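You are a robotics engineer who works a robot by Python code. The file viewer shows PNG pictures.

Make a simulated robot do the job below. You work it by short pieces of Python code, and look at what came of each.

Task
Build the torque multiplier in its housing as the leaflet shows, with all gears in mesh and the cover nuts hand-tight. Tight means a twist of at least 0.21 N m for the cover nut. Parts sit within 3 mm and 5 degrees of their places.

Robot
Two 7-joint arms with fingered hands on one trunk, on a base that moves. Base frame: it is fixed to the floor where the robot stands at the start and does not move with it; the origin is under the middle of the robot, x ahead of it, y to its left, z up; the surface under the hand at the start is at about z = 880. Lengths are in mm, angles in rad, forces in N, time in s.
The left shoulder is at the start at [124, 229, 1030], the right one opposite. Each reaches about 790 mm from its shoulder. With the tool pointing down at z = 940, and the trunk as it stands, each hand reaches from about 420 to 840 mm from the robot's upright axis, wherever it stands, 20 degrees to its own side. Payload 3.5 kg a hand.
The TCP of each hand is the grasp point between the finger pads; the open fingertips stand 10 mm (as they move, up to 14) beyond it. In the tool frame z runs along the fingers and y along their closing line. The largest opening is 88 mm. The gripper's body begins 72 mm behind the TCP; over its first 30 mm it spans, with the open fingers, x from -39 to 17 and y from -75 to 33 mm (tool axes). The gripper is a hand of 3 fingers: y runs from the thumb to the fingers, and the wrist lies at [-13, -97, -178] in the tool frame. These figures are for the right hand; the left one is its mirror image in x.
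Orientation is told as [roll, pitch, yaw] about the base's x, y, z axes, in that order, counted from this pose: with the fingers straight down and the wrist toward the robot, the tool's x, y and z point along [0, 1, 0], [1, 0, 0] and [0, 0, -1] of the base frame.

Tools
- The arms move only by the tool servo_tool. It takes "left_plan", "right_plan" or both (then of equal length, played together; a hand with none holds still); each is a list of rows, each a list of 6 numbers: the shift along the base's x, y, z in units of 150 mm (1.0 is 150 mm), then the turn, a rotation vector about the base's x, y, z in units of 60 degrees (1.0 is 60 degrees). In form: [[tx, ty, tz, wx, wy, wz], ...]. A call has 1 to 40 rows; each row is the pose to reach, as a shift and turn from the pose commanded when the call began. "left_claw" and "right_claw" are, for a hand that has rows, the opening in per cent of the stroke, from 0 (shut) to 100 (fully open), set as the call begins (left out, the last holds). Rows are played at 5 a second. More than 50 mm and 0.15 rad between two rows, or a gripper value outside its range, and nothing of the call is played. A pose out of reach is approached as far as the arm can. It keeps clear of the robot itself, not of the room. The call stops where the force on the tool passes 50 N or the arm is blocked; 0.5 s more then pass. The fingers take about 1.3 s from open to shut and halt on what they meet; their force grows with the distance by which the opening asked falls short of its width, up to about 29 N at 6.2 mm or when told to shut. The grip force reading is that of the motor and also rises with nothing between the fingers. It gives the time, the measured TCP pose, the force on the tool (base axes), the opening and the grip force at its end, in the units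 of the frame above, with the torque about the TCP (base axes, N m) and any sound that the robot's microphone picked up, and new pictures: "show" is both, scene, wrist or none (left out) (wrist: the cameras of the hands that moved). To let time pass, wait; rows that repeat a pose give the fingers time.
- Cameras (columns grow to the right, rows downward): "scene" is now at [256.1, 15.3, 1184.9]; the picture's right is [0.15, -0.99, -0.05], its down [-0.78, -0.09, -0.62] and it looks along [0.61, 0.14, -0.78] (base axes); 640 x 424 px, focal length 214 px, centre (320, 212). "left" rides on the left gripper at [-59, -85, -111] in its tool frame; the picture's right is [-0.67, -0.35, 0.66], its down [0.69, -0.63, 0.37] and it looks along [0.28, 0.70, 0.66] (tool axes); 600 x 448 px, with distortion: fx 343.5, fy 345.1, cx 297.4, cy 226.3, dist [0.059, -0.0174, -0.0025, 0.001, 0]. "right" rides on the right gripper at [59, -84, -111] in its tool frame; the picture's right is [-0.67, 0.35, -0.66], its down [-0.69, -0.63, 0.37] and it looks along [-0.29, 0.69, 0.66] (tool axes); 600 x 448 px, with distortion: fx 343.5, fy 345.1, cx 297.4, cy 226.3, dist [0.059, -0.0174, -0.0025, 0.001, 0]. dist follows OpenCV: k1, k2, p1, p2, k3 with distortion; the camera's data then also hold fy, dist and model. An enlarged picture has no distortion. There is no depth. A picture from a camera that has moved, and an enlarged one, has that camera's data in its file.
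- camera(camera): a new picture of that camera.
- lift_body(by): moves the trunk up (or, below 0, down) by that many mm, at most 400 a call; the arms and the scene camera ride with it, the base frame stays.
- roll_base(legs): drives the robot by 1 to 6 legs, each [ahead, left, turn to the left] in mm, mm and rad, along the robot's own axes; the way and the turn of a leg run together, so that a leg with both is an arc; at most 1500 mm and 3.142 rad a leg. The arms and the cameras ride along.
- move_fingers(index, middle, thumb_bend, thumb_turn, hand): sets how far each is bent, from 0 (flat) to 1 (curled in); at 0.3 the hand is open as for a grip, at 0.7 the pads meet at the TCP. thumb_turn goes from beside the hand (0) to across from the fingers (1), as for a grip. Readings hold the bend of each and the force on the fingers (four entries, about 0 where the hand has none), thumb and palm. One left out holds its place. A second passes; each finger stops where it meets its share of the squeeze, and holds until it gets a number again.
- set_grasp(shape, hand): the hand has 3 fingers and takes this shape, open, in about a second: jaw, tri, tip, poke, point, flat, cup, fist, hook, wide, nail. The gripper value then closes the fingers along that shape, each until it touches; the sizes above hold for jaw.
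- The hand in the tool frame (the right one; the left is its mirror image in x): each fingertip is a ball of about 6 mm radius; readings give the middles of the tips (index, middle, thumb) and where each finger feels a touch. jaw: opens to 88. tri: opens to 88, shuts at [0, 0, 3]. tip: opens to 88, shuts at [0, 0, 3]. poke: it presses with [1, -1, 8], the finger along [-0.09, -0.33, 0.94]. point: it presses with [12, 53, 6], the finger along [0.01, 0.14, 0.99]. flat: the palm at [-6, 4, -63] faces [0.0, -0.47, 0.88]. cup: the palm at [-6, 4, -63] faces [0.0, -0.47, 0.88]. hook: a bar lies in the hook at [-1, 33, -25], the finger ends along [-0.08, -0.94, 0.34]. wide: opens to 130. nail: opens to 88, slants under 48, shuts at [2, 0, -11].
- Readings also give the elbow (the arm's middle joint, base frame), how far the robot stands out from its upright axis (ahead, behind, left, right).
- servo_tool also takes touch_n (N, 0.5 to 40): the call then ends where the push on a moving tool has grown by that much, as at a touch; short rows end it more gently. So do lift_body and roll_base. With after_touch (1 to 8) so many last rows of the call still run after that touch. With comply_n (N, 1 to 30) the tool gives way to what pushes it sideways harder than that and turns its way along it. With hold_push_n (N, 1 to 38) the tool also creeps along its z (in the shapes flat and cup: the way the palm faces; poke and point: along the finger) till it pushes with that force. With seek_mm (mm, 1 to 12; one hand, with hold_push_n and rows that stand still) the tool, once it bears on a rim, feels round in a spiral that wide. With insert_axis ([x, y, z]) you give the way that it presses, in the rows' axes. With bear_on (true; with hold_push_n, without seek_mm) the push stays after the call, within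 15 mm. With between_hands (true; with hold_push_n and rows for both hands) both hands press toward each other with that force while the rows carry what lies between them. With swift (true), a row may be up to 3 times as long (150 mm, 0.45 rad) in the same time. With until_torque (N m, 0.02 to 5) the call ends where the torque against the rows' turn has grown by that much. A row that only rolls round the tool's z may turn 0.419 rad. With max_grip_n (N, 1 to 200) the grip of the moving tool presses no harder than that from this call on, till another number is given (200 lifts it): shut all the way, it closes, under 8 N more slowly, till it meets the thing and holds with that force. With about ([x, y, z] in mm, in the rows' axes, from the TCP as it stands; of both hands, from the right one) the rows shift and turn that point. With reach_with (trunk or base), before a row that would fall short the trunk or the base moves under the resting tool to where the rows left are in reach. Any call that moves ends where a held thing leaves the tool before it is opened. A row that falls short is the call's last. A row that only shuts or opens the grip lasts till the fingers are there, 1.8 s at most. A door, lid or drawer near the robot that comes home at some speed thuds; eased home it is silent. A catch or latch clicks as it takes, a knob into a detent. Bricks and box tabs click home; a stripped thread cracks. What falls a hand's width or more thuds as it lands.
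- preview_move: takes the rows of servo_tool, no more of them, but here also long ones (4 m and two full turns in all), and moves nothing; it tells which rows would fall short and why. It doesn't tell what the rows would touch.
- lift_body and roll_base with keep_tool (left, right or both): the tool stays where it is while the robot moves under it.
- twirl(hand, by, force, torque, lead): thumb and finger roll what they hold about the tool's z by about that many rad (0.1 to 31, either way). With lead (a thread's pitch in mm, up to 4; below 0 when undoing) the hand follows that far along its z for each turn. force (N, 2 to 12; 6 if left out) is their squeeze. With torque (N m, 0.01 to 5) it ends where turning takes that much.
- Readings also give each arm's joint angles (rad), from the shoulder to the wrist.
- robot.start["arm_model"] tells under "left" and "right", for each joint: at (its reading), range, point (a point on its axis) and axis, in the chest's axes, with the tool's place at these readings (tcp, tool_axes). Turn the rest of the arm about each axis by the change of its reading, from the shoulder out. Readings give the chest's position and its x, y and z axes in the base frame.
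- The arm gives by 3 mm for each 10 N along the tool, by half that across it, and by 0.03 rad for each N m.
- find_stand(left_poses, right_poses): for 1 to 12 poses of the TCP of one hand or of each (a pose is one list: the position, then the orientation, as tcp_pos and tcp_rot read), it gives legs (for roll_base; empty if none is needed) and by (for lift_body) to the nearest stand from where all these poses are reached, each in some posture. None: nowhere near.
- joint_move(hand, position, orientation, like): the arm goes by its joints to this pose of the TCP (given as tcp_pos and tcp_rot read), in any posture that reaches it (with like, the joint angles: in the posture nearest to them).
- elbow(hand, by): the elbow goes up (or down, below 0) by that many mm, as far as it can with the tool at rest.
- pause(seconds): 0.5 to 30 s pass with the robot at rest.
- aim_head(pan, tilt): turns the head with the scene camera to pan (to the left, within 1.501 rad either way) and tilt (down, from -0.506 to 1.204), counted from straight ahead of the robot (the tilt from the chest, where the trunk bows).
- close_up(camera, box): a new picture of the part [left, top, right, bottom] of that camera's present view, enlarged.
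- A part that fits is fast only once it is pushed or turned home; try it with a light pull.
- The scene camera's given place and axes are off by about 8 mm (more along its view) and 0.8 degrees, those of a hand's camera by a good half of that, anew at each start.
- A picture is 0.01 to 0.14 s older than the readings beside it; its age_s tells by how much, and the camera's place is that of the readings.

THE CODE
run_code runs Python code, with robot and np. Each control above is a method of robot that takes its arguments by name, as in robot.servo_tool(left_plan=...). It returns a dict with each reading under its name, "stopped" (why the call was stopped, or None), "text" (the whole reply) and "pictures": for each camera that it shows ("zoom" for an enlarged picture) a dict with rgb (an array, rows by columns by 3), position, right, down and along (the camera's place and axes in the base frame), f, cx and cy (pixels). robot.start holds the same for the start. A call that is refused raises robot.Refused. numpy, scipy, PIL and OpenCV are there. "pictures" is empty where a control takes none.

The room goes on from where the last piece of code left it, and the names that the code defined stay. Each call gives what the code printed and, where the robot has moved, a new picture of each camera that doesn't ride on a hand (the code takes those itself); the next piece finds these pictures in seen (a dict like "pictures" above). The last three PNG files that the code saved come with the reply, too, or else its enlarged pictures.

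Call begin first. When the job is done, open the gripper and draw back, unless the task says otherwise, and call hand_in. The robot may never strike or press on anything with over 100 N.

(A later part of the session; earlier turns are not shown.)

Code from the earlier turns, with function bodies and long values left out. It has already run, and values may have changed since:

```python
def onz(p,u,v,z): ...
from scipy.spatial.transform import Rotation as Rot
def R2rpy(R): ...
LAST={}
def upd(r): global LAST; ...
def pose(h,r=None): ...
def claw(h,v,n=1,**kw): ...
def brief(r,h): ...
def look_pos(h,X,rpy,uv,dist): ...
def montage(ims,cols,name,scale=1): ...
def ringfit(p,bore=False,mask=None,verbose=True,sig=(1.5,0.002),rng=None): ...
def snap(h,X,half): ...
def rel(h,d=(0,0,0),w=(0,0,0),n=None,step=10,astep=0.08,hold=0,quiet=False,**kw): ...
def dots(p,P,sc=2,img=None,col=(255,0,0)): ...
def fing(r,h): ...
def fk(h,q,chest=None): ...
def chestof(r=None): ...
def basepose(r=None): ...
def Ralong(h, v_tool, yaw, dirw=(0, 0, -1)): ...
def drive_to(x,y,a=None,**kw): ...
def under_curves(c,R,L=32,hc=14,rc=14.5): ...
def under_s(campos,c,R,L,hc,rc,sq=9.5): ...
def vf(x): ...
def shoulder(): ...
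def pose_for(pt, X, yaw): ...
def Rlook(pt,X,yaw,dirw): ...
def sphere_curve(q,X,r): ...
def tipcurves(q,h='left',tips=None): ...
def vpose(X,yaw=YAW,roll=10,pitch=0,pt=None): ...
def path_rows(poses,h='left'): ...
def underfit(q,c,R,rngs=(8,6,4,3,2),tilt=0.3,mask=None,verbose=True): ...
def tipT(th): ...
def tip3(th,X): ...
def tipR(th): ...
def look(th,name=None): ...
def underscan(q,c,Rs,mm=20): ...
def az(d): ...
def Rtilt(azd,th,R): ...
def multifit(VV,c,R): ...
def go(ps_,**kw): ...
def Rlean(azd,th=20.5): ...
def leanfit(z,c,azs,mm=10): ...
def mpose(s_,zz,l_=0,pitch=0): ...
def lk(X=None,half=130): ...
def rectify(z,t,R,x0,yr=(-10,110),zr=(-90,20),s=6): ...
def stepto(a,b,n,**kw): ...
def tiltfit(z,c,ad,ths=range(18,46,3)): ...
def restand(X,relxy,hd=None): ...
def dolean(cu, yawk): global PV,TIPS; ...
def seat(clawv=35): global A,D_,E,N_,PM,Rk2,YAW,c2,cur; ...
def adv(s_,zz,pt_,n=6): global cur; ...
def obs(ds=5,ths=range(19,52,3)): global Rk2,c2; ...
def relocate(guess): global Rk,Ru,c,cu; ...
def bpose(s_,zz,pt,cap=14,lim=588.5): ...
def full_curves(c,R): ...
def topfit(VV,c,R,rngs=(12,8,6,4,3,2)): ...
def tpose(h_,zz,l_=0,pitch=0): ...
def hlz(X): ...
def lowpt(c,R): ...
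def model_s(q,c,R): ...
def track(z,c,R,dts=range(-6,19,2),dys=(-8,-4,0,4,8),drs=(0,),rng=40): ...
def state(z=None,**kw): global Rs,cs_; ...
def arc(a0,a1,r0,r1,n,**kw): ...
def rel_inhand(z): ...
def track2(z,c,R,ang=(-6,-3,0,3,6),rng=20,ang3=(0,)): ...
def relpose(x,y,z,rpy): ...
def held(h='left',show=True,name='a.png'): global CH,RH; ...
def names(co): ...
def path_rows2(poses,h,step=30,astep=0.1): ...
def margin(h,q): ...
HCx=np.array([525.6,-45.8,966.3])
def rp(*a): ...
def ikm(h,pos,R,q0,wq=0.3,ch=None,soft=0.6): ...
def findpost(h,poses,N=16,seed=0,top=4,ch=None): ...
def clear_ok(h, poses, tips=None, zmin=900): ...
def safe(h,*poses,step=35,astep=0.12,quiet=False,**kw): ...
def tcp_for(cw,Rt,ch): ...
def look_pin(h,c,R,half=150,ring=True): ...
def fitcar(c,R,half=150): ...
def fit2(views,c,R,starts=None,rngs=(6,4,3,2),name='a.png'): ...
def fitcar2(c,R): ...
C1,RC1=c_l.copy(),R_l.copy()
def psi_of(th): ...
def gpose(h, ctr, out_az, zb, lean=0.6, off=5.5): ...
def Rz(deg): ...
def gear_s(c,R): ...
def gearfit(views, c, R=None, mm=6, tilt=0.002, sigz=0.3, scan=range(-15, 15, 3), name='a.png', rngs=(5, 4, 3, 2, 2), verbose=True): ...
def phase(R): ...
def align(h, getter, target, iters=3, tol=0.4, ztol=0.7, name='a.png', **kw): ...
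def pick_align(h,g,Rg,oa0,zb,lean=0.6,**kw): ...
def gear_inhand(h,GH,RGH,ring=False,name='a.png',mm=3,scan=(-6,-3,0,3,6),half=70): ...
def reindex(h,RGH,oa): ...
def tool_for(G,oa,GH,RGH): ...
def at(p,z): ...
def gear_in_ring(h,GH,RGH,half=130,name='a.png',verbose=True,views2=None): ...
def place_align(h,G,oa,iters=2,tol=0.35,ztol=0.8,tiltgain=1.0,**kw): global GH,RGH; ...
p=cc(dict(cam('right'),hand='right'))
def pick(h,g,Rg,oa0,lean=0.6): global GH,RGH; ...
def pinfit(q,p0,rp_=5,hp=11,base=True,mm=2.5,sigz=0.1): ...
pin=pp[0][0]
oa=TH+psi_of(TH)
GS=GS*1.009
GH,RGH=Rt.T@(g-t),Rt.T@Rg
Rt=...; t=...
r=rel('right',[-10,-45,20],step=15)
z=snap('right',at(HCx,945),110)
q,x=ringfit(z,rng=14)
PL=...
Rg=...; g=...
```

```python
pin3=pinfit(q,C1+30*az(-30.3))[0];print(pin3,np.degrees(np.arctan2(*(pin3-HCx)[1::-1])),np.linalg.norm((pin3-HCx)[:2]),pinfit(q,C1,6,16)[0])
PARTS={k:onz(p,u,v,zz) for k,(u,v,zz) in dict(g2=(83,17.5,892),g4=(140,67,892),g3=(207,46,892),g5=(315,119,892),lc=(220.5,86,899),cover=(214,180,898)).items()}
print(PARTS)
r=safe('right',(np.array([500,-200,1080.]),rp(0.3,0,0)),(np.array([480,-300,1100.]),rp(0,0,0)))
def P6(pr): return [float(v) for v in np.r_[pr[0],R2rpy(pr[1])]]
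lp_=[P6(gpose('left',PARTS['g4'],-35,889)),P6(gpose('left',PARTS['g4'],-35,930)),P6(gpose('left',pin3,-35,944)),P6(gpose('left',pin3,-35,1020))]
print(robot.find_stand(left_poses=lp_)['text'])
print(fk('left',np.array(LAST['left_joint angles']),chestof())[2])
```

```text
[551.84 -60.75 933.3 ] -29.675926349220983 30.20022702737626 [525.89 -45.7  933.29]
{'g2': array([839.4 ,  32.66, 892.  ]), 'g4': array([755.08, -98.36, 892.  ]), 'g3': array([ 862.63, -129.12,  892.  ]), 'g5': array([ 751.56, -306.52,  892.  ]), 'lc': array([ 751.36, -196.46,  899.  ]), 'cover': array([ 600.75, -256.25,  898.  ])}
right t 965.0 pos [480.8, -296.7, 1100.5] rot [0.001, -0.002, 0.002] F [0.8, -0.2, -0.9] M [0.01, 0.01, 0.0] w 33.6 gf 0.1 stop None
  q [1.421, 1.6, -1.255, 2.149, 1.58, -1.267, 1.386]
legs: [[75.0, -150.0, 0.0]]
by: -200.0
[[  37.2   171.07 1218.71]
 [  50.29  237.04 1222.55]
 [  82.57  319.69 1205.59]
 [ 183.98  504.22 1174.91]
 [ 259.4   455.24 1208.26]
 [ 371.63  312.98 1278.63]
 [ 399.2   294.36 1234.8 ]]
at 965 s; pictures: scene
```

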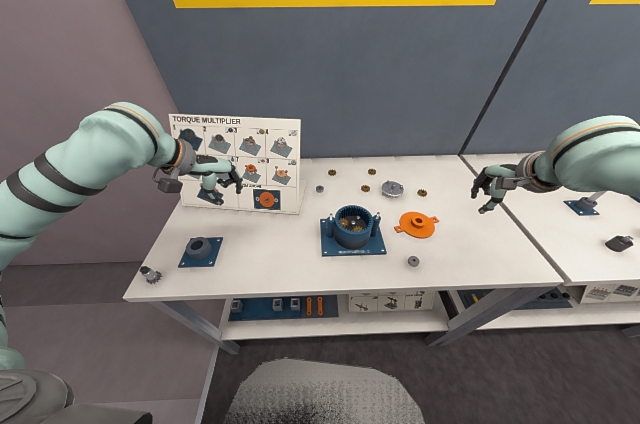

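```python
r=upd(robot.servo_tool(left_plan=[[0,0,k*25/150,0,0,0] for k in (1,2,3)],right_plan=[[0,0,k*25/150,0,0,0] for k in (1,2,3)]));brief(r,'left');brief(r,'right')
r=upd(robot.roll_base(legs=[[65,-150,0]]));print(r['robot x, y, heading'],r['stopped'])
r=upd(robot.lift_body(by=-120));print(r['chest position'],r['stopped'],r['stands out']);brief(r,'left');brief(r,'right')
print(fk('left',np.array(LAST['left_joint angles']),chestof())[2][1])
o_=findpost('left',[pose('left'),gpose('left',PARTS['g4'],-80,1020),gpose('left',PARTS['g4'],-70,889),gpose('left',PARTS['g4'],-60,1020),gpose('left',pin3,-35,1020),gpose('left',pin3,-35,944)],N=10)
r=upd(robot.aim_head(pan=0.1,tilt=0.6))
```

```text
left t 966.0 pos [449.3, 248.3, 1175.1] rot [0.001, 0.001, -0.603] F [0.1, -0.2, 0.7] M [0.03, -0.03, -0.04] w 30.3 gf 0.0 stop None
right t 966.0 pos [481.9, -297.1, 1173.6] rot [0.002, -0.002, 0.002] F [0.0, 0.6, -0.4] M [0.01, 0.0, 0.0] w 33.6 gf 0.2 stop None
[76.7, -148.4, 0.003] None
[109.0, -150.4, 1097.9] None [512.0, 258.0, 586.0, 586.0]
left t 970.0 pos [513.8, 96.7, 1056.4] rot [0.005, 0.002, -0.606] F [0.3, -0.9, 1.0] M [0.02, 0.02, 0.0] w 30.3 gf 0.0 stop None
right t 970.0 pos [546.6, -448.0, 1054.5] rot [-0.001, -0.005, 0.002] F [-0.3, 0.2, -0.1] M [0.01, -0.04, 0.0] w 33.6 gf 0.1 stop None
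[ 163.1    87.18 1097.88]
at 971 s; pictures: scene
```

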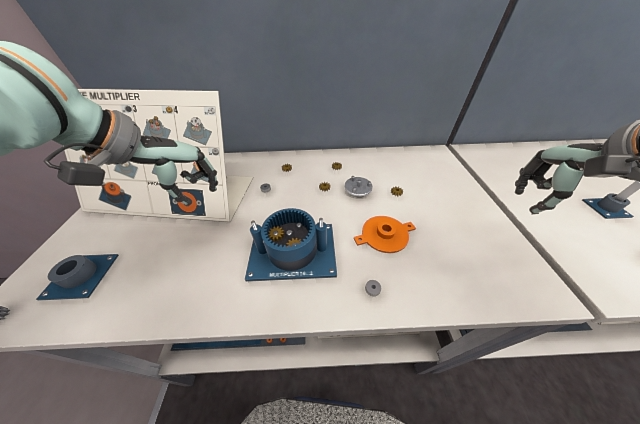

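```python
print(LAST['left_joint angles'])
for nm,ps_ in [('g4 -70',gpose('left',PARTS['g4'],-70,889)),('g4 -70 hi',gpose('left',PARTS['g4'],-70,1020)),('g4 -100',gpose('left',PARTS['g4'],-100,889)),('g4 -40',gpose('left',PARTS['g4'],-40,889)),('pin hi',gpose('left',pin3,-35,1020)),('pin',gpose('left',pin3,-35,944))]:
    print(nm);o_=findpost('left',[ps_],N=12,top=3)
```

```text
[1.127, 1.674, -0.457, 2.21, 2.149, -1.401, 0.75]
g4 -70
4 margin [0.98] [ 1.16  0.58 -0.71  1.46  0.94 -1.32  1.84] -> [ 1.16  0.58 -0.71  1.46  0.94 -1.32  1.84] elbow [424. 177. 970.] [424. 177. 970.]
0 margin [0.96] [ 1.39  0.75 -1.12  1.47  1.03 -1.1   2.04] -> [ 1.39  0.75 -1.12  1.47  1.03 -1.1   2.04] elbow [ 440.  200. 1040.] [ 440.  200. 1040.]
2 margin [0.7] [ 1.74  0.81 -1.67  1.48  1.06 -0.79  2.3 ] -> [ 1.74  0.81 -1.67  1.48  1.06 -0.79  2.3 ] elbow [ 452.  188. 1129.] [ 452.  188. 1129.]
g4 -70 hi
4 margin [1.01] [ 1.37  0.61 -0.59  1.48  1.2  -1.63  1.9 ] -> [ 1.37  0.61 -0.59  1.48  1.2  -1.63  1.9 ] elbow [ 450.  168. 1032.] [ 450.  168. 1032.]
0 margin [0.99] [ 1.6   0.82 -1.05  1.49  1.35 -1.31  2.01] -> [ 1.6   0.82 -1.05  1.49  1.35 -1.31  2.01] elbow [ 448.  200. 1110.] [ 448.  200. 1110.]
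5 margin [0.75] [ 2.09  0.89 -1.82  1.5  -2.07  0.8  -1.45] -> [ 2.09  0.89 -1.82  1.5  -2.07  0.8  -1.45] elbow [ 430.  181. 1227.] [ 430.  181. 1227.]
g4 -100
0 margin [1.13] [ 1.39  0.73 -1.05  1.18  1.7  -0.84  0.88] -> [ 1.39  0.73 -1.05  1.18  1.7  -0.84  0.88] elbow [ 442.  195. 1040.] [ 442.  195. 1040.]
4 margin [0.97] [ 1.21  0.57 -0.61  1.17  1.48 -1.14  0.89] -> [ 1.21  0.57 -0.61  1.17  1.48 -1.14  0.89] elbow [432. 171. 983.] [432. 171. 983.]
1 margin [0.35] [ 1.55  0.79 -1.38  1.19 -1.57  0.63 -2.66] -> [ 1.55  0.79 -1.38  1.19 -1.57  0.63 -2.66] elbow [ 448.  196. 1082.] [ 448.  196. 1082.]
g4 -40
1 margin [0.43] [ 2.05  0.55 -2.09  1.46 -2.43  1.11 -0.65] -> [ 2.05  0.55 -2.09  1.46 -2.43  1.11 -0.65] elbow [ 460.   93. 1192.] [ 460.   93. 1192.]
7 margin [0.37] [ 1.   -0.03 -0.17  1.44  0.21 -1.79  2.02] -> [ 1.   -0.03 -0.17  1.44  0.21 -1.79  2.02] elbow [382.  27. 895.] [382.  27. 895.]
0 margin [0.36] [ 1.27  0.48 -0.87  1.45  0.87 -1.81  2.65] -> [ 1.27  0.48 -0.87  1.45  0.87 -1.81  2.65] elbow [442. 137. 984.] [442. 137. 984.]
pin hi
1 margin [0.18] [ 2.48  0.92 -1.97  2.34 -2.41  1.65 -0.54] -> [ 2.48  0.92 -1.97  2.34 -2.41  1.65 -0.54] elbow [ 376.  167. 1319.] [ 376.  167. 1319.]
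8 margin [0.17] [ 1.93  0.97 -1.36  2.34  1.93 -2.32 -2.54] -> [ 1.93  0.97 -1.36  2.34  1.93 -2.32 -2.54] elbow [ 427.  211. 1201.] [ 427.  211. 1201.]
5 margin [0.17] [ 2.16  0.98 -1.62  2.34  1.83 -2.02 -2.62] -> [ 2.16  0.98 -1.62  2.34  1.83 -2.02 -2.62] elbow [ 409.  200. 1253.] [ 409.  200. 1253.]
pin
1 margin [0.17] [ 2.41  0.73 -2.15  2.34 -2.56  1.55 -0.24] -> [ 2.41  0.73 -2.15  2.34 -2.56  1.55 -0.24] elbow [ 406.  120. 1299.] [ 406.  120. 1299.]
5 margin [0.16] [ 2.25  0.82 -1.98  2.35  1.54 -1.75 -2.48] -> [ 2.25  0.82 -1.98  2.35  1.54 -1.75 -2.48] elbow [ 422.  153. 1263.] [ 422.  153. 1263.]
8 margin [0.16] [ 1.8   0.89 -1.51  2.35  1.68 -2.27 -2.46] -> [ 1.8   0.89 -1.51  2.35  1.68 -2.27 -2.46] elbow [ 443.  203. 1156.] [ 443.  203. 1156.]
at 971 s; pictures: none, as the robot has not moved
```

```python
def vchest(x,y,a):
    cp,cR=chestof();o,Rb=basepose();Q=Rot.from_euler('z',a).as_matrix()@Rb.T
    return np.array([x,y,0.])+Q@(cp-o),Q@cR
def follow(h,poses,q0,ch,sub=3):
    q=np.array(q0);ms=[];prevp=None;qs=[]
    for pos,R in poses:
        if prevp is None: seq=[(pos,R)]
        else:
            w=Rot.from_matrix(R@prevp[1].T).as_rotvec()
            seq=[(prevp[0]+(pos-prevp[0])*k/sub,Rot.from_rotvec(w*k/sub).as_matrix()@prevp[1]) for k in range(1,sub+1)]
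        for a,b in seq:
            q,e1,e2=ikm(h,a,b,q,wq=0.3,ch=ch)
            if e1>1 or e2>0.01: return None,None
        ms.append(margin(h,q).min());qs.append(q);prevp=(pos,R)
    return np.round(ms,2),qs
q0=[1.39,0.75,-1.12,1.47,1.03,-1.1,2.04]
for b in [(5,-6,0),(5,-6,0.3),(40,-150,0.4),(20,-250,0.5),(-50,-100,0.3),(0,-350,0.5),(-60,-250,0.4)]:
    ch=vchest(*b)
    m1,qs=follow('left',[gpose('left',pin3,-70,1020),gpose('left',pin3,-35,1020),gpose('left',pin3,-35,944)],q0,ch)
    m2,_=follow('left',[gpose('left',PARTS['g4'],-70,889)],q0,ch)
    print(b,m1,None if qs is None else np.round(qs[-1],2),m2)
```

```text
(5, -6, 0) [0.44 0.02 0.12] [ 0.97 -0.28 -0.44  1.7   0.33 -2.48  2.56] [0.41]
(5, -6, 0.3) [0.61 0.03 0.09] [ 1.37 -0.21 -0.82  1.37  0.85 -2.34  2.91] None
(40, -150, 0.4) [0.65 0.15 0.02] [ 1.31  0.18 -0.91  1.82  1.15 -2.4   2.98] None
(20, -250, 0.5) [0.83 0.34 0.31] [ 1.41  0.4  -0.98  1.77  1.1  -1.95  2.7 ] None
(-50, -100, 0.3) [0.88 0.3  0.24] [ 1.43  0.09 -0.87  1.41  0.94 -2.09  2.76] None
(0, -350, 0.5) [1.02 0.57 0.56] [ 1.41  0.63 -0.99  1.7   1.09 -1.62  2.44] None
(-60, -250, 0.4) [1.02 0.54 0.47] [ 1.45  0.4  -0.96  1.49  1.02 -1.75  2.53] None
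at 971 s; pictures: none, as the robot has not moved
```

```python
for b in [(76,-350,0),(76,-450,0),(60,-350,0.15),(76,-400,0.2),(40,-400,0.1),(76,-500,0.1)]:
    ch=vchest(*b)
    m1,qs=follow('left',[gpose('left',PARTS['g4'],-70,889),gpose('left',PARTS['g4'],-60,1020),gpose('left',pin3,-35,1020),gpose('left',pin3,-35,944)],q0,ch)
    print(b,m1,None if qs is None else (np.round(qs[0],2),np.round(qs[-1],2),fk('left',qs[0],ch)[2][3].round(),fk('left',qs[-1],ch)[2][3].round()))
```

```text
(76, -350, 0) [1.03 0.93 0.06 0.04] (array([ 1.21,  1.17, -1.03,  1.48,  1.34, -0.78,  1.49]), array([ 0.52,  1.3 , -0.22,  2.47,  1.3 , -2.  ,  2.8 ]), array([ 368.,  106., 1061.]), array([ 252.,  164., 1017.]))
(76, -450, 0) [1.22 1.09 0.18 0.14] (array([ 1.01,  1.2 , -0.74,  1.29,  1.64, -0.82,  1.01]), array([ 1.55,  2.  , -1.62,  2.37,  0.96, -1.04,  2.64]), array([ 340.,   24., 1040.]), array([ 175.,   71., 1193.]))
(60, -350, 0.15) [1.14 1.21 0.2  0.21] (array([ 1.33,  0.83, -1.  ,  1.18,  1.41, -0.84,  1.27]), array([ 0.9 ,  1.15, -0.58,  2.31,  1.24, -1.96,  2.74]), array([ 352.,   72., 1040.]), array([ 241.,  157., 1016.]))
(76, -400, 0.2) [1.1  1.24 0.25 0.23] (array([ 1.32,  0.85, -0.97,  1.13,  1.53, -0.83,  1.09]), array([ 0.82,  1.24, -0.5 ,  2.28,  1.21, -1.76,  2.56]), array([ 343.,   40., 1039.]), array([ 203.,  129., 1027.]))
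(40, -400, 0.1) [1.   1.15 0.3  0.29] (array([ 1.29,  0.89, -0.91,  1.03,  1.58, -0.84,  1.01]), array([ 0.72,  1.29, -0.4 ,  2.22,  1.2 , -1.72,  2.53]), array([ 340.,   24., 1038.]), array([ 196.,  123., 1029.]))
(76, -500, 0.1) [0.98 1.15 0.35 0.36] (array([ 1.16,  1.04, -0.77,  1.01,  1.81, -0.89,  0.72]), array([ 0.18,  1.74, -0.09,  2.15,  1.14, -1.06,  2.32]), array([ 337.,  -36., 1036.]), array([ 141.,   42., 1136.]))
at 971 s; pictures: none, as the robot has not moved
```

```python
r=drive_to(35,-420,0.13)
def armclear(h,r=None):
    r=r or LAST
    pts=fk(h,np.array(r[h+'_joint angles']),chestof())[2];t,Rt=pose(h)
    seg=[pts[3]+(pts[5]-pts[3])*s for s in np.linspace(0,1,12)]+[pts[5]+(pts[6]-pts[5])*s for s in (0.5,1)]
    out=[]
    for nm,X in dict(stud1=[516.8,18.7,987],stud2=[534.9,-111.1,987],ring=[525.6,-45.8,975]).items():
        out.append((nm,round(min(np.linalg.norm(a-np.array(X)) for a in seg))))
    print(' elbow',pts[3].round(),'wrist',pts[5].round(),pts[6].round(),out)
r=claw('left',46,n=1)
G4=PARTS['g4']
r=safe('left',(np.array([600,-100,1060.]),rp(-0.3,0,0.0)),gpose('left',G4,-75,1030),gpose('left',G4,-75,985));armclear('left')
```

```text
base [34.6, -421.5, 0.134] None
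left t 977.3 pos [754.8, -92.3, 985.5] rot [-0.601, -0.002, 0.263] F [0.7, 0.2, -0.2] M [0.01, 0.01, 0.01] w 38.8 gf 0.0 stop None
  q [1.421, 0.827, -0.67, 0.871, 1.716, -1.162, 0.841]
 elbow [ 345.  -10. 1070.] wrist [ 626.  -12. 1128.] [ 665.  -28. 1092.] [('stud1', 120), ('stud2', 156), ('ring', 134)]
at 977 s; pictures: scene
```

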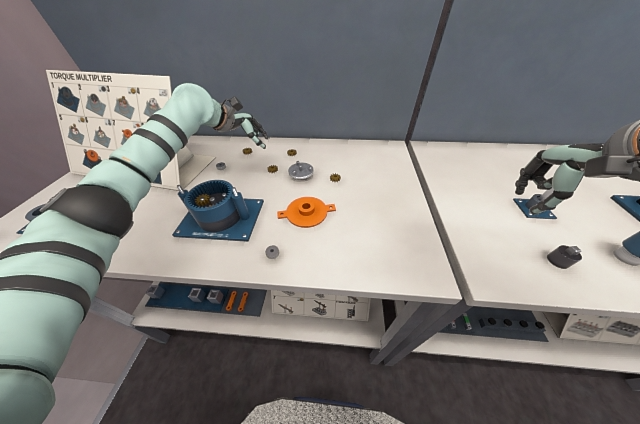

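```python
r=safe('left',gpose('left',G4,-60,985))
r=upd(robot.elbow(hand='left',by=70));armclear('left');print(r['left_joint angles'])
pos,R=gpose('left',G4,-60,925)
r=safe('left',(pos-15*R[:,1],R),step=15,touch_n=4);armclear('left')
z=snap('left',G4,70)
g,Rg=gearfit([z],G4,mm=8,sigz=2);print(g,phase(Rg))
```

```text
left t 978.3 pos [749.8, -91.5, 986.9] rot [-0.598, -0.005, 0.522] F [-0.5, 0.8, -0.2] M [0.0, 0.0, 0.02] w 38.8 gf 0.1 stop None
  q [1.395, 0.911, -0.777, 1.121, 1.443, -1.127, 1.367]
 elbow [ 324.   16. 1140.] wrist [ 604.  -45. 1130.] [ 646.  -50. 1094.] [('stud1', 153), ('stud2', 165), ('ring', 159)]
[1.663, 1.031, -1.384, 1.124, 1.696, -0.799, 1.36]
left t 982.4 pos [741.0, -99.6, 927.6] rot [-0.596, -0.002, 0.519] F [0.1, 0.2, 0.6] M [0.0, -0.03, -0.01] w 38.8 gf 0.0 stop None
  q [1.606, 1.035, -1.459, 1.201, 1.546, -0.667, 1.466]
 elbow [ 324.   21. 1120.] wrist [ 597.  -53. 1072.] [ 638.  -57. 1036.] [('stud1', 111), ('stud2', 117), ('ring', 108)]
n 133 median px 0.11 inl 0.98
[754.22 -99.81 890.49] 7.632393476600689
at 982 s; pictures: scene, a.png
```

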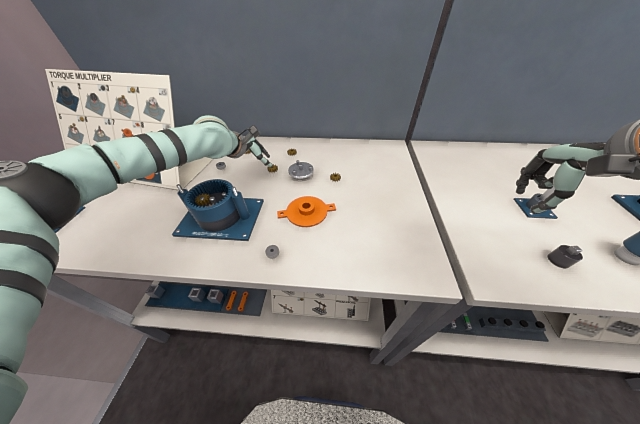

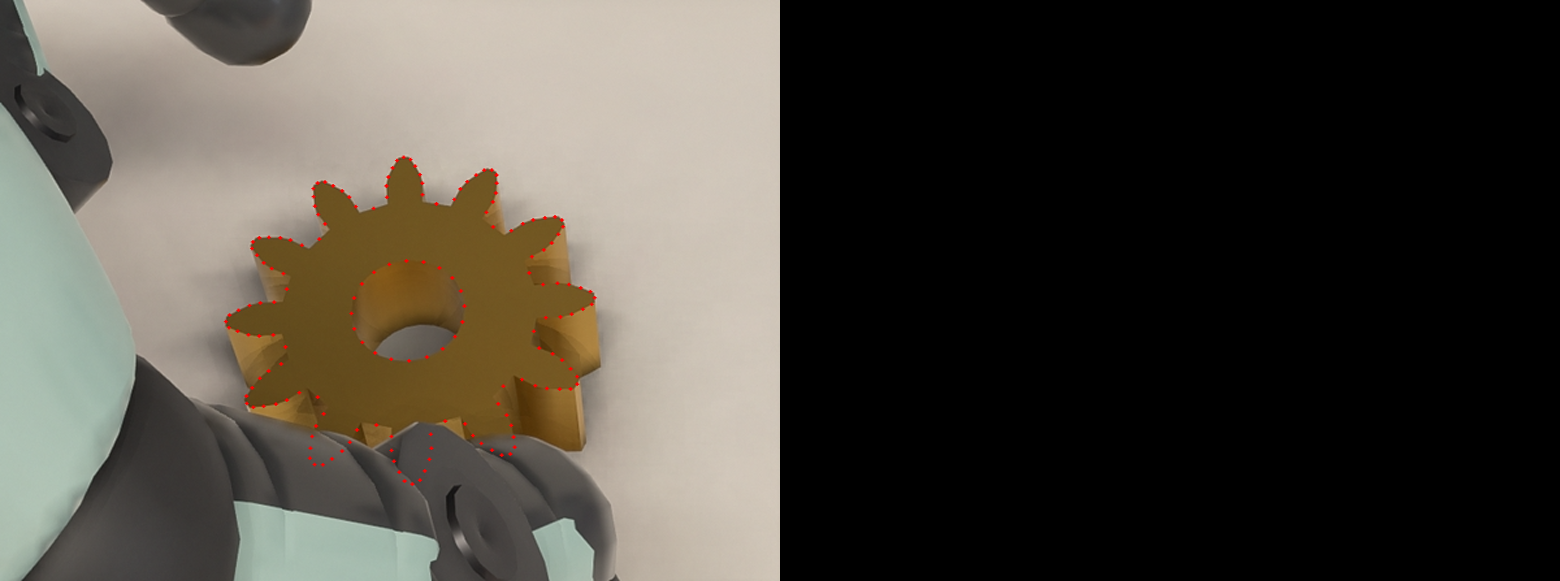

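```python
pick('left',g,Rg,-52);armclear('left')
```

```text
err [  9.97   5.65 -23.1 ] [-0.1  -0.    7.78]
 err [ 0.5   0.77 -0.23] [ 0.2   0.19 -0.13]
 err [-0.5   0.33  1.2 ] [ 0.29 -0.39 -0.41]
 err [ -0.53   0.31 -13.75] [ 0.29 -0.39 -0.4 ]
 err [-0.32  0.44 -0.44] [-0.38 -0.18  0.11]
 err [ 0.66 -0.4  -0.29] [-0.03  0.38  0.06]
 err [ 0.58  0.29 -0.22] [ 0.19 -0.2   0.13]
 err [-0.1  -0.43 -0.22] [ 0.24 -0.21  0.11]
[754.76 -99.12 890.99] 7.484214158349879
  tips [[-0.4, 25.0, 3.7], [7.9, -2.7, -39.1], [-0.2, -27.6, 2.9]] ff [0.1, 0.0, 0.1, 0.0, 2.0, 0.0] touch [None, None, [5.1, -29.7, 8.7]]
left t 990.4 pos [750.5, -91.6, 890.1] rot [-0.6, 0.004, 0.652] F [0.6, 0.0, 2.0] M [0.04, -0.02, 0.01] w 21.5 gf 4.8 stop None
  tips [[-0.4, 16.5, 3.5], [7.5, -3.3, -44.1], [-0.2, -19.6, 2.7]] ff [8.6, 0.0, 0.0, 0.1, 6.5, 0.0] touch [[1.1, 15.0, 5.4], None, [-0.2, -17.1, 3.0]]
left t 991.3 pos [751.5, -91.8, 900.5] rot [-0.6, 0.004, 0.652] F [0.4, 0.2, -1.0] M [-0.01, -0.03, -0.04] w 21.3 gf 2.7 stop None
n 141 median px 0.13 inl 0.98
t 991.3 in hand [-6.32 -0.63  4.02] normal(world) [ 3.  -1.9 99.9] phase 6.7
 elbow [ 332.   10. 1105.] wrist [ 602.  -65. 1043.] [ 644.  -65. 1006.] [('stud1', 97), ('stud2', 91), ('ring', 84)]
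at 991 s; pictures: scene, a.png
```

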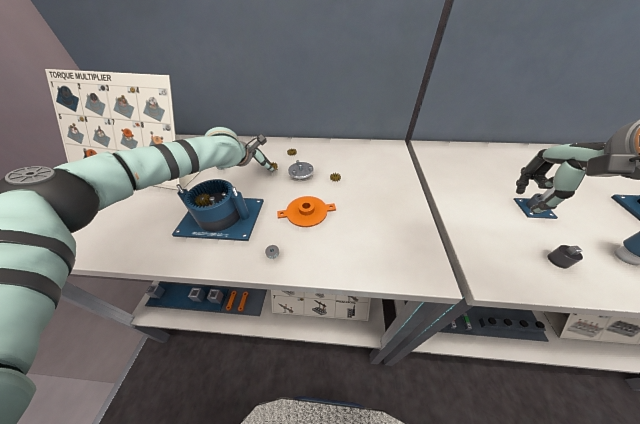

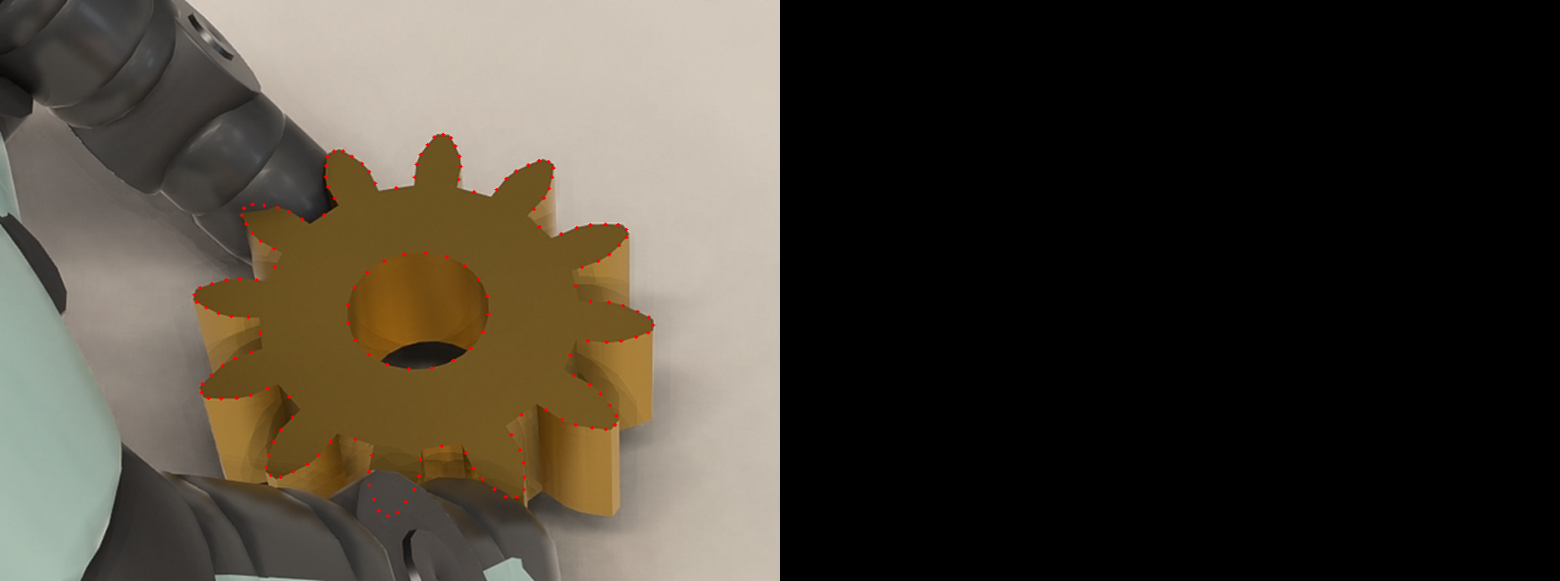

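```python
fing(LAST,'left')
pin=pin3.copy();TH=np.degrees(np.arctan2(*(pin-HCx)[1::-1]));oa=TH+psi_of(TH);tgt=pin-5.5*az(TH);print(TH,oa)
t,Rt=pose('left')
r=rel('left',[0,0,15],n=2,quiet=True,max_grip_n=6)
r=safe('left',(at(t,1030),Rt),tool_for(at(tgt,1030),oa,GH,RGH),tool_for(at(tgt,1015),oa,GH,RGH),step=25);fing(r,'left')
g,Rg,t,Rt,q=gear_in_ring('left',GH,RGH);GH,RGH=Rt.T@(g-t),Rt.T@Rg;print(g-tgt)
```

```text
tips [[-0.4, 16.5, 3.5], [7.5, -3.1, -46.3], [-0.2, -19.6, 2.7]] ff [4.5, 0.0, 0.0, 0.0, 4.5, 0.0] touch [[0.1, 13.9, 4.0], None, [-0.6, -17.1, 1.7]]
-29.675926349220983 -36.571011790653856
left t 995.6 pos [542.1, -52.2, 1016.0] rot [-0.633, -0.011, 0.949] F [0.2, 0.9, -0.6] M [-0.02, -0.02, 0.03] w 20.7 gf 2.4 stop None
  q [1.747, 1.693, -1.482, 2.213, 1.271, -1.232, 2.56]
  tips [[-0.4, 16.5, 3.5], [7.1, -2.6, -48.1], [-0.2, -19.6, 2.7]] ff [5.9, 0.0, 0.0, 0.0, 5.5, 0.1] touch [[-0.4, 13.9, 4.0], None, [0.4, -15.8, 3.6]]
t 995.6 gear [ 547.83  -57.6  1015.45] n% [ 2.9 -2.6] phase -34.9 in hand [-6.06 -0.62  3.75] ringshift [-0.42  0.99  0.27]
[ 0.77  0.43 82.16]
at 996 s; pictures: scene, a.png
```

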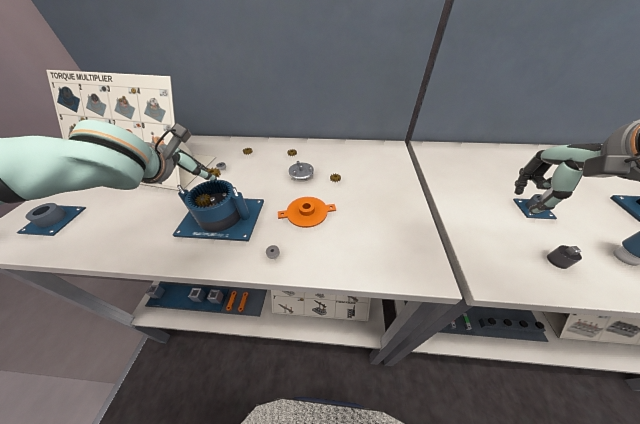

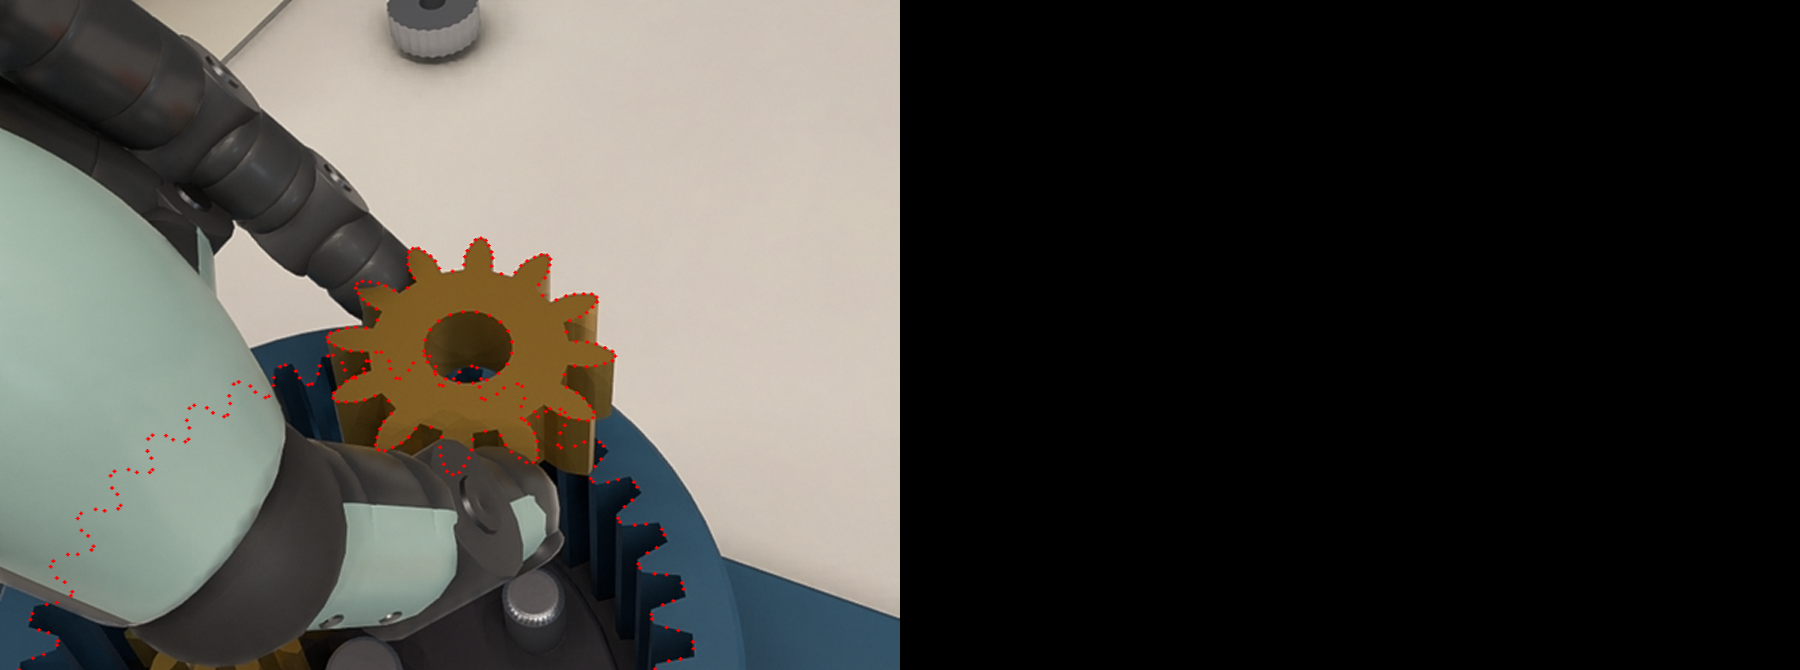

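```python
g,Rg=place_align('left',at(tgt,985),oa,iters=1,tol=0.7,ztol=1.5,touch_n=2)
g,Rg=place_align('left',at(tgt,960),oa,iters=2,tol=0.7,ztol=1.2,touch_n=2)
brief(LAST,'left');fing(LAST,'left')
g,Rg=place_align('left',at(pin-0.2*az(TH),958.5),oa,iters=2,tol=0.45,ztol=1.0,touch_n=2.5)
brief(LAST,'left');fing(LAST,'left');print(g-12*Rg[:,2]-pin)
```

```text
t 995.6 gear [ 547.85  -57.58 1015.43] n% [ 2.9 -2.5] phase -34.9 in hand [-6.06 -0.6   3.78] ringshift [-0.41  1.03  0.29]
   err [ -0.79  -0.45 -30.43] [-1.48 -1.62 -1.65]
t 997.8 gear [545.12 -57.35 984.7 ] n% [ 0.2 -0.9] phase -37.6 in hand [-6.03 -0.79  3.91] ringshift [ 0.07 -0.12  0.93]
   err [ 1.94 -0.68  0.3 ] [-0.52 -0.09  0.99]
t 997.8 gear [545.13 -57.35 984.69] n% [ 0.2 -0.9] phase -37.6 in hand [-6.03 -0.79  3.91] ringshift [ 0.1  -0.14  0.93]
   err [  1.93  -0.68 -24.69] [-0.5  -0.09  1.  ]
t 999.8 gear [547.67 -58.67 960.22] n% [-0.7 -0.2] phase -36.5 in hand [-6.05 -0.85  3.85] ringshift [-1.32 -0.26 -0.67]
   err [-0.61  0.64 -0.22] [-0.14  0.38 -0.03]
t 1000.6 gear [546.3  -57.17 958.93] n% [ 0.3 -0. ] phase -36.7 in hand [-6.06 -0.84  3.85] ringshift [-0.92 -0.82 -1.14]
   err [ 0.76 -0.86  1.07] [-0.02 -0.17  0.08]
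left t 1000.6 pos [540.5, -51.2, 957.5] rot [-0.675, 0.006, 0.938] F [0.2, 0.7, 0.3] M [-0.03, -0.03, 0.01] w 20.3 gf 3.2 stop None
  tips [[-0.4, 16.5, 3.5], [7.4, -2.5, -45.7], [-0.2, -19.6, 2.7]] ff [5.4, 0.1, 0.1, 0.0, 5.1, 0.1] touch [[-0.2, 14.0, 3.1], None, [0.6, -15.9, 3.0]]
t 1000.6 gear [546.31 -57.17 958.91] n% [0.2 0. ] phase -36.7 in hand [-6.05 -0.83  3.87] ringshift [-0.93 -0.81 -1.14]
   err [ 5.36 -3.49 -0.41] [ 0.   -0.14  0.1 ]
t 1001.7 gear [551.69 -61.11 958.81] n% [ 0.3 -0.1] phase -36.6 in hand [-6.04 -0.83  3.88] ringshift [-0.58 -0.56 -1.19]
   err [-0.02  0.46 -0.31] [-0.03 -0.15  0.02]
t 1002.5 gear [552.81 -60.93 958.39] n% [-0.5 -0.6] phase -36.9 in hand [-5.8  -0.78  3.98] ringshift [ 0.05 -0.33  0.26]
   err [-1.15  0.28  0.11] [-0.35  0.27  0.31]
left t 1002.5 pos [547.9, -55.5, 957.6] rot [-0.68, 0.0, 0.936] F [-0.7, 0.3, -0.1] M [0.02, 0.0, 0.02] w 20.3 gf 3.3 stop None
  tips [[-0.4, 16.5, 3.5], [7.4, -2.5, -45.7], [-0.2, -19.6, 2.7]] ff [5.3, 0.0, 0.0, 0.0, 5.4, 0.1] touch [[0.2, 14.9, 3.6], None, [-1.1, -17.1, 3.5]]
[ 1.03 -0.11 13.09]
at 1003 s; pictures: scene, a.png
```

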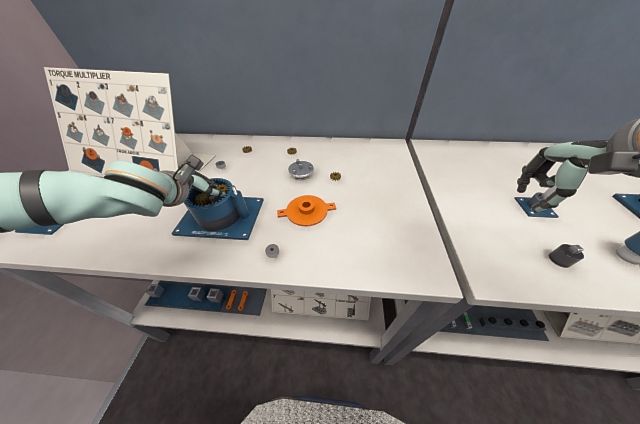

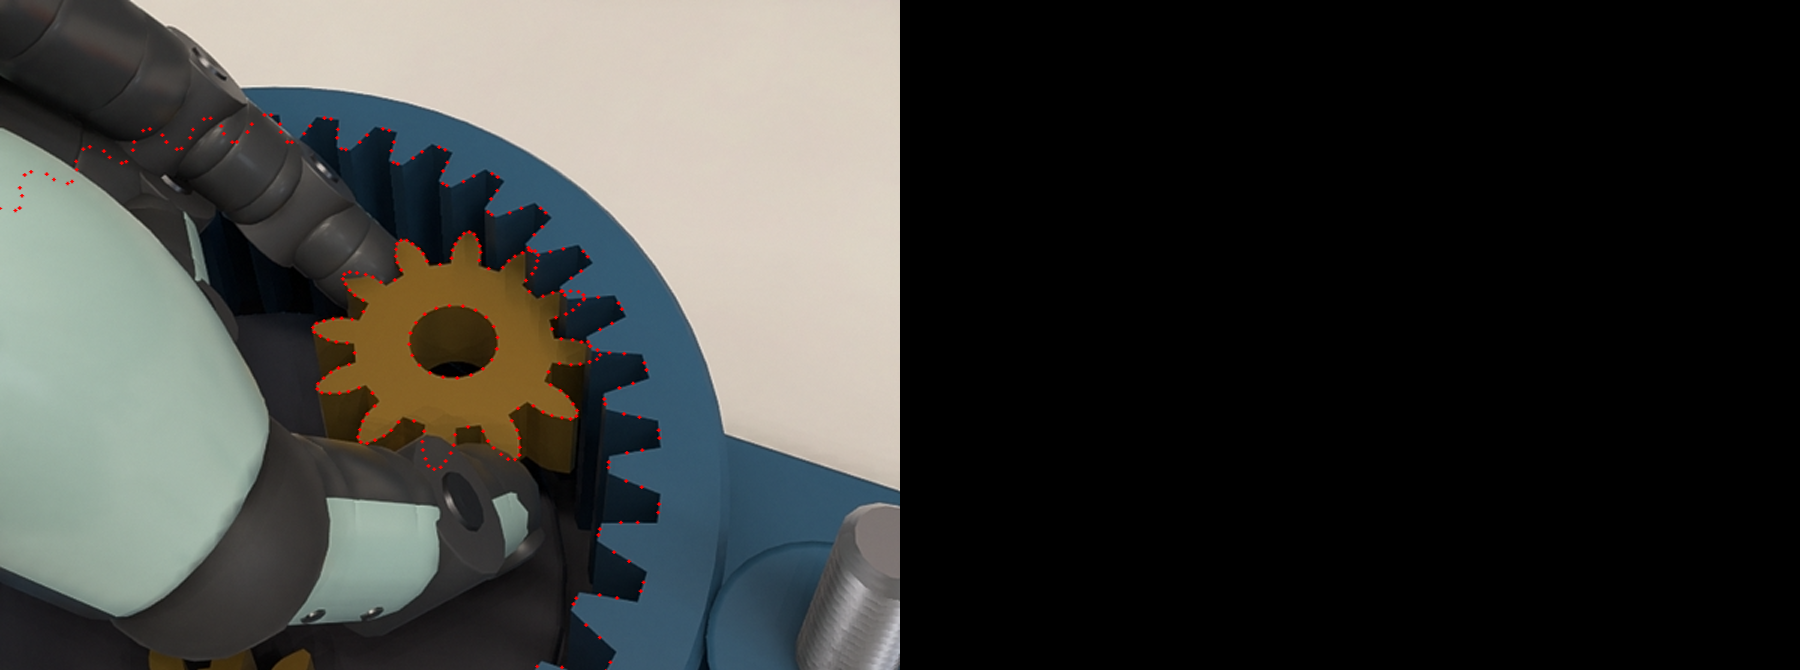

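```python
def lower_on(h,pin,dz,corr,touch=2.5):
    n=int(np.ceil(dz))
    rows=[list(np.r_[(np.array([corr[0],corr[1],0])+[0,0,-dz*k/n])/150,0,0,0]) for k in range(0,n+1)]
    r=upd(robot.servo_tool(**{h+'_plan':rows},touch_n=touch));brief(r,h);fing(r,h)
    g,Rg,t,Rt,q=gear_in_ring(h,GH,RGH);print(g-pin);return g,Rg
g,Rg=lower_on('left',pin,8,(-0.8,0.2))
```

```text
left t 1004.7 pos [547.2, -56.2, 949.3] rot [-0.68, 0.0, 0.938] F [-0.3, -0.9, 0.1] M [0.0, -0.01, 0.02] w 20.1 gf 2.8 stop None
  tips [[-0.4, 16.5, 3.5], [7.4, -2.5, -45.7], [-0.2, -19.6, 2.7]] ff [5.6, 0.0, 0.0, 0.0, 5.5, 0.1] touch [[0.1, 14.1, 3.7], None, [-0.4, -16.2, 3.0]]
t 1004.7 gear [551.69 -60.45 950.78] n% [ 0.3 -0.9] phase -36.9 in hand [-5.9  -0.69  4.04] ringshift [-0.56  0.2   0.82]
[-0.15  0.3  17.49]
at 1005 s; pictures: scene, a.png
```

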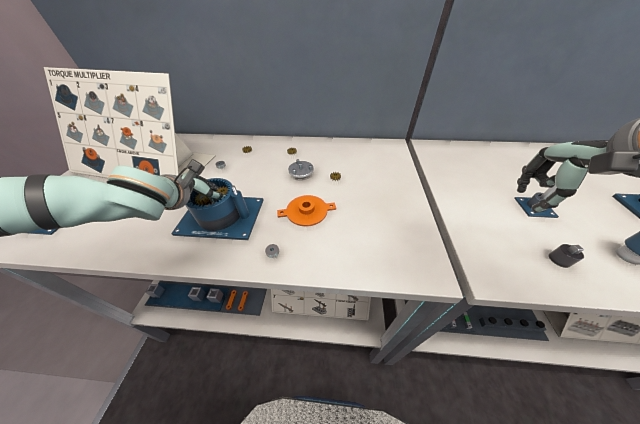

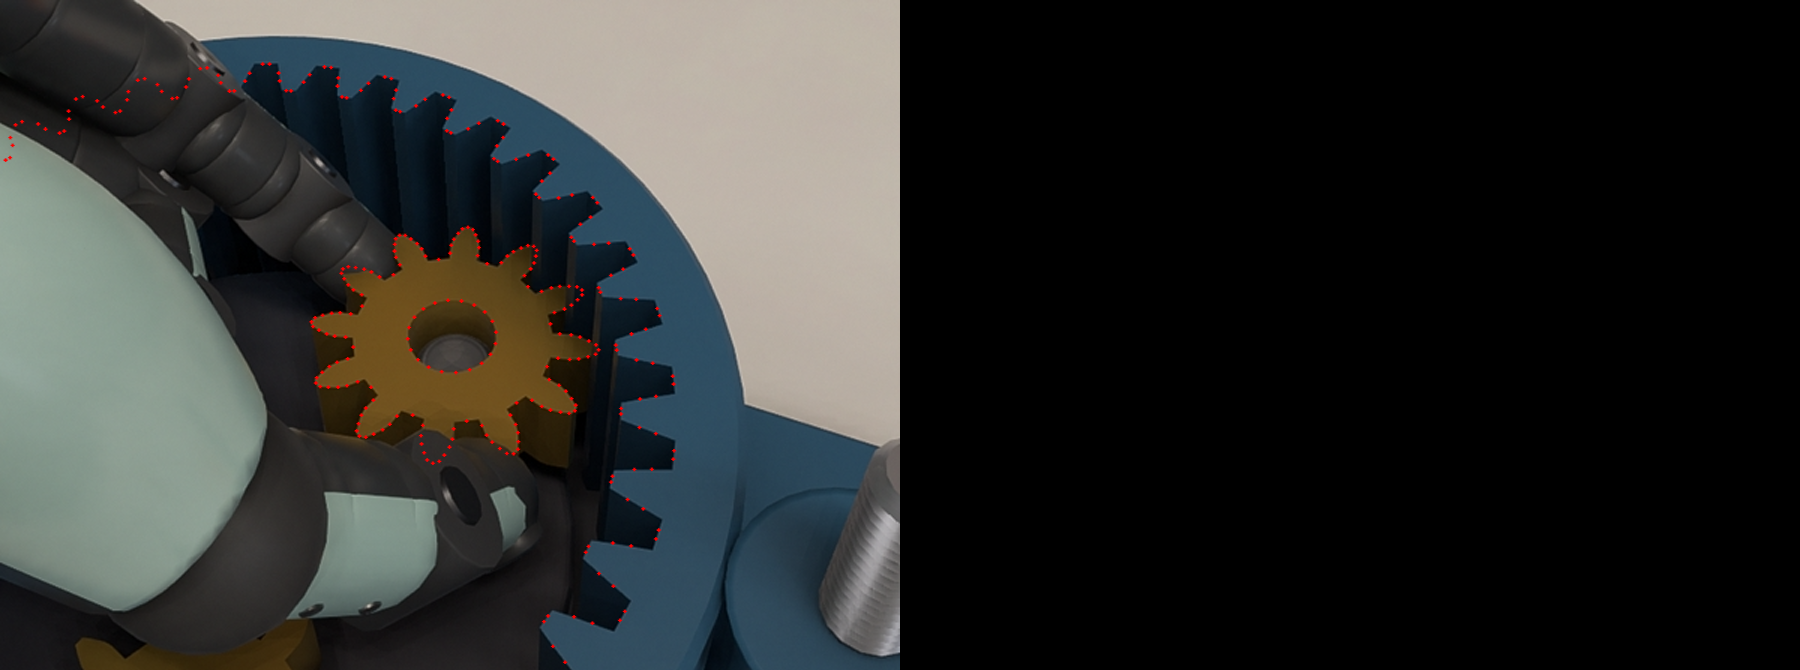

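```python
r=rel('left',[0,0,-3],n=3,touch_n=2.0)
r=claw('left',35,n=3);brief(r,'left');fing(r,'left')
r=rel('left',[0,0,12]-1.5*az(oa),n=4,touch_n=3)
r=rel('left',[0,0,45]-6*az(oa),step=8,touch_n=3)
Rv=rp(-0.5,0.55,0.5)
pos=look_pos('left',at(HCx,945),[-0.5,0.55,0.5],(440,230),230);print(pos)
r=safe('left',(pose('left')[0]+[0,0,25],pose('left')[1]),(pos,Rv))
z=snap('left',at(HCx,945),100);q,x=ringfit(z,rng=14);print(q['position'])
def planets(q,ths,ztop,oas=None):
    out=[]
    for th in ths:
        g,Rg=gearfit([q],at(HCx+30*az(th),ztop),Rz(th+psi_of(th)),mm=2,scan=(-6,-3,0,3,6),sigz=1,tilt=0.03,name=None,verbose=False)
        a=np.degrees(np.arctan2(*(g-HCx)[1::-1]))
        print(g,'az %.1f r %.1f'%(a,np.linalg.norm((g-HCx)[:2])),'n%',Rg[:2,2]*100,'phase %.1f ideal %.1f'%(phase(Rg),a+psi_of(a)));out.append((g,Rg))
    montage([dots(q,np.vstack([gear_s(*a)[0] for a in out]),1.6)],1,'a.png');return out
PL=planets(q,(90,-30,-150),945.3)
```

```text
left t 1005.6 pos [547.3, -56.2, 947.0] rot [-0.68, -0.001, 0.938] F [0.4, 0.2, -1.2] M [-0.02, 0.01, -0.01] w 20.1 gf 2.9 stop None
left t 1007.9 pos [545.9, -56.8, 947.6] rot [-0.683, -0.001, 0.941] F [-2.9, -2.0, 0.1] M [0.0, -0.03, 0.05] w 29.4 gf 0.0 stop None
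  tips [[0.1, 22.2, 4.1], [6.9, -2.6, -42.0], [0.9, -22.7, 2.8]] ff [2.9, 0.0, 0.0, 0.0, 0.1, 0.0] touch [[-2.7, 32.9, -6.8], None, None]
left t 1009.2 pos [545.1, -55.6, 959.3] rot [-0.683, -0.001, 0.941] F [-1.7, -0.2, 1.0] M [-0.02, -0.01, 0.03] w 31.4 gf 0.0 stop None
left t 1011.5 pos [541.4, -51.1, 1004.6] rot [-0.681, -0.002, 0.939] F [0.3, 0.6, -0.6] M [0.02, 0.02, -0.01] w 28.6 gf 0.0 stop None
[ 483.15   34.25 1004.02]
NOT CLEAR ('housing', 0, array([ 556.,  -35., 1001.])) ('housing', 0, array([498.,  40., 989.]))
Traceback (most recent call last):
  File "code176", line 7, in <module>
    r=safe('left',(pose('left')[0]+[0,0,25],pose('left')[1]),(pos,Rv))
  File "code129", line 22, in safe
    assert clear_ok(h,poses)
           ~~~~~~~~^^^^^^^^^
AssertionError
at 1011 s; pictures: scene
```

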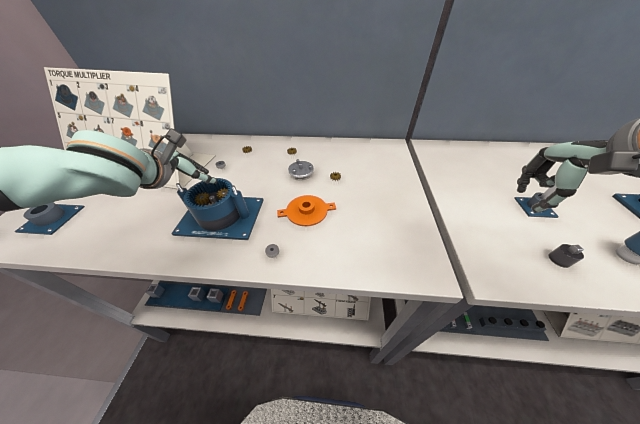

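```python
def planets(q,ths,ztop,oas=None):
    out=[]
    for th in ths:
        g,Rg=gearfit([q],at(HCx+30*az(th),ztop),Rz(th+psi_of(th)),mm=2,scan=(-6,-3,0,3,6),sigz=1,tilt=0.03,name=None,verbose=False)
        a=np.degrees(np.arctan2(*(g-HCx)[1::-1]))
        print(g,'az %.1f r %.1f'%(a,np.linalg.norm((g-HCx)[:2])),'n%',Rg[:2,2]*100,'phase %.1f ideal %.1f'%(phase(Rg),a+psi_of(a)));out.append((g,Rg))
    montage([dots(q,np.vstack([gear_s(*a)[0] for a in out]),1.6)],1,'a.png');return out
r=rel('left',[0,0,30],step=15,quiet=True)
VP=[-0.5,0.3,0.5]
pos=look_pos('left',at(HCx,945),VP,(450,270),245);print(pos)
r=safe('left',(pos,rp(*VP)))
z=snap('left',at(HCx,945),100);q,x=ringfit(z,rng=14);print(q['position'])
PL=planets(q,(90,-30,-150),945.3)
```

```text
[ 488.56   36.33 1024.08]
left t 1014.1 pos [490.2, 38.6, 1023.3] rot [-0.499, 0.296, 0.506] F [0.0, -0.6, -0.3] M [-0.04, 0.0, 0.01] w 28.7 gf 0.0 stop None
  q [1.763, 1.854, -1.518, 1.761, 2.279, -1.157, 1.161]
n 208 median px 0.07 inl 0.99
 ring shift [-0.54 -1.2   0.35] turn deg [0.01 0.   0.1 ]
[ 452.02   18.55 1163.33]
[526.43 -16.06 944.44] az 88.4 r 29.7 n% [-0.06 -0.12] phase 85.7 ideal 87.3
[552.08 -60.96 945.02] az -29.8 r 30.5 n% [ 0.04 -0.03] phase -37.1 ideal -36.3
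[499.87 -61.01 944.82] az -149.4 r 29.9 n% [0.35 0.23] phase -155.8 ideal -157.1
at 1014 s; pictures: scene, a.png
```

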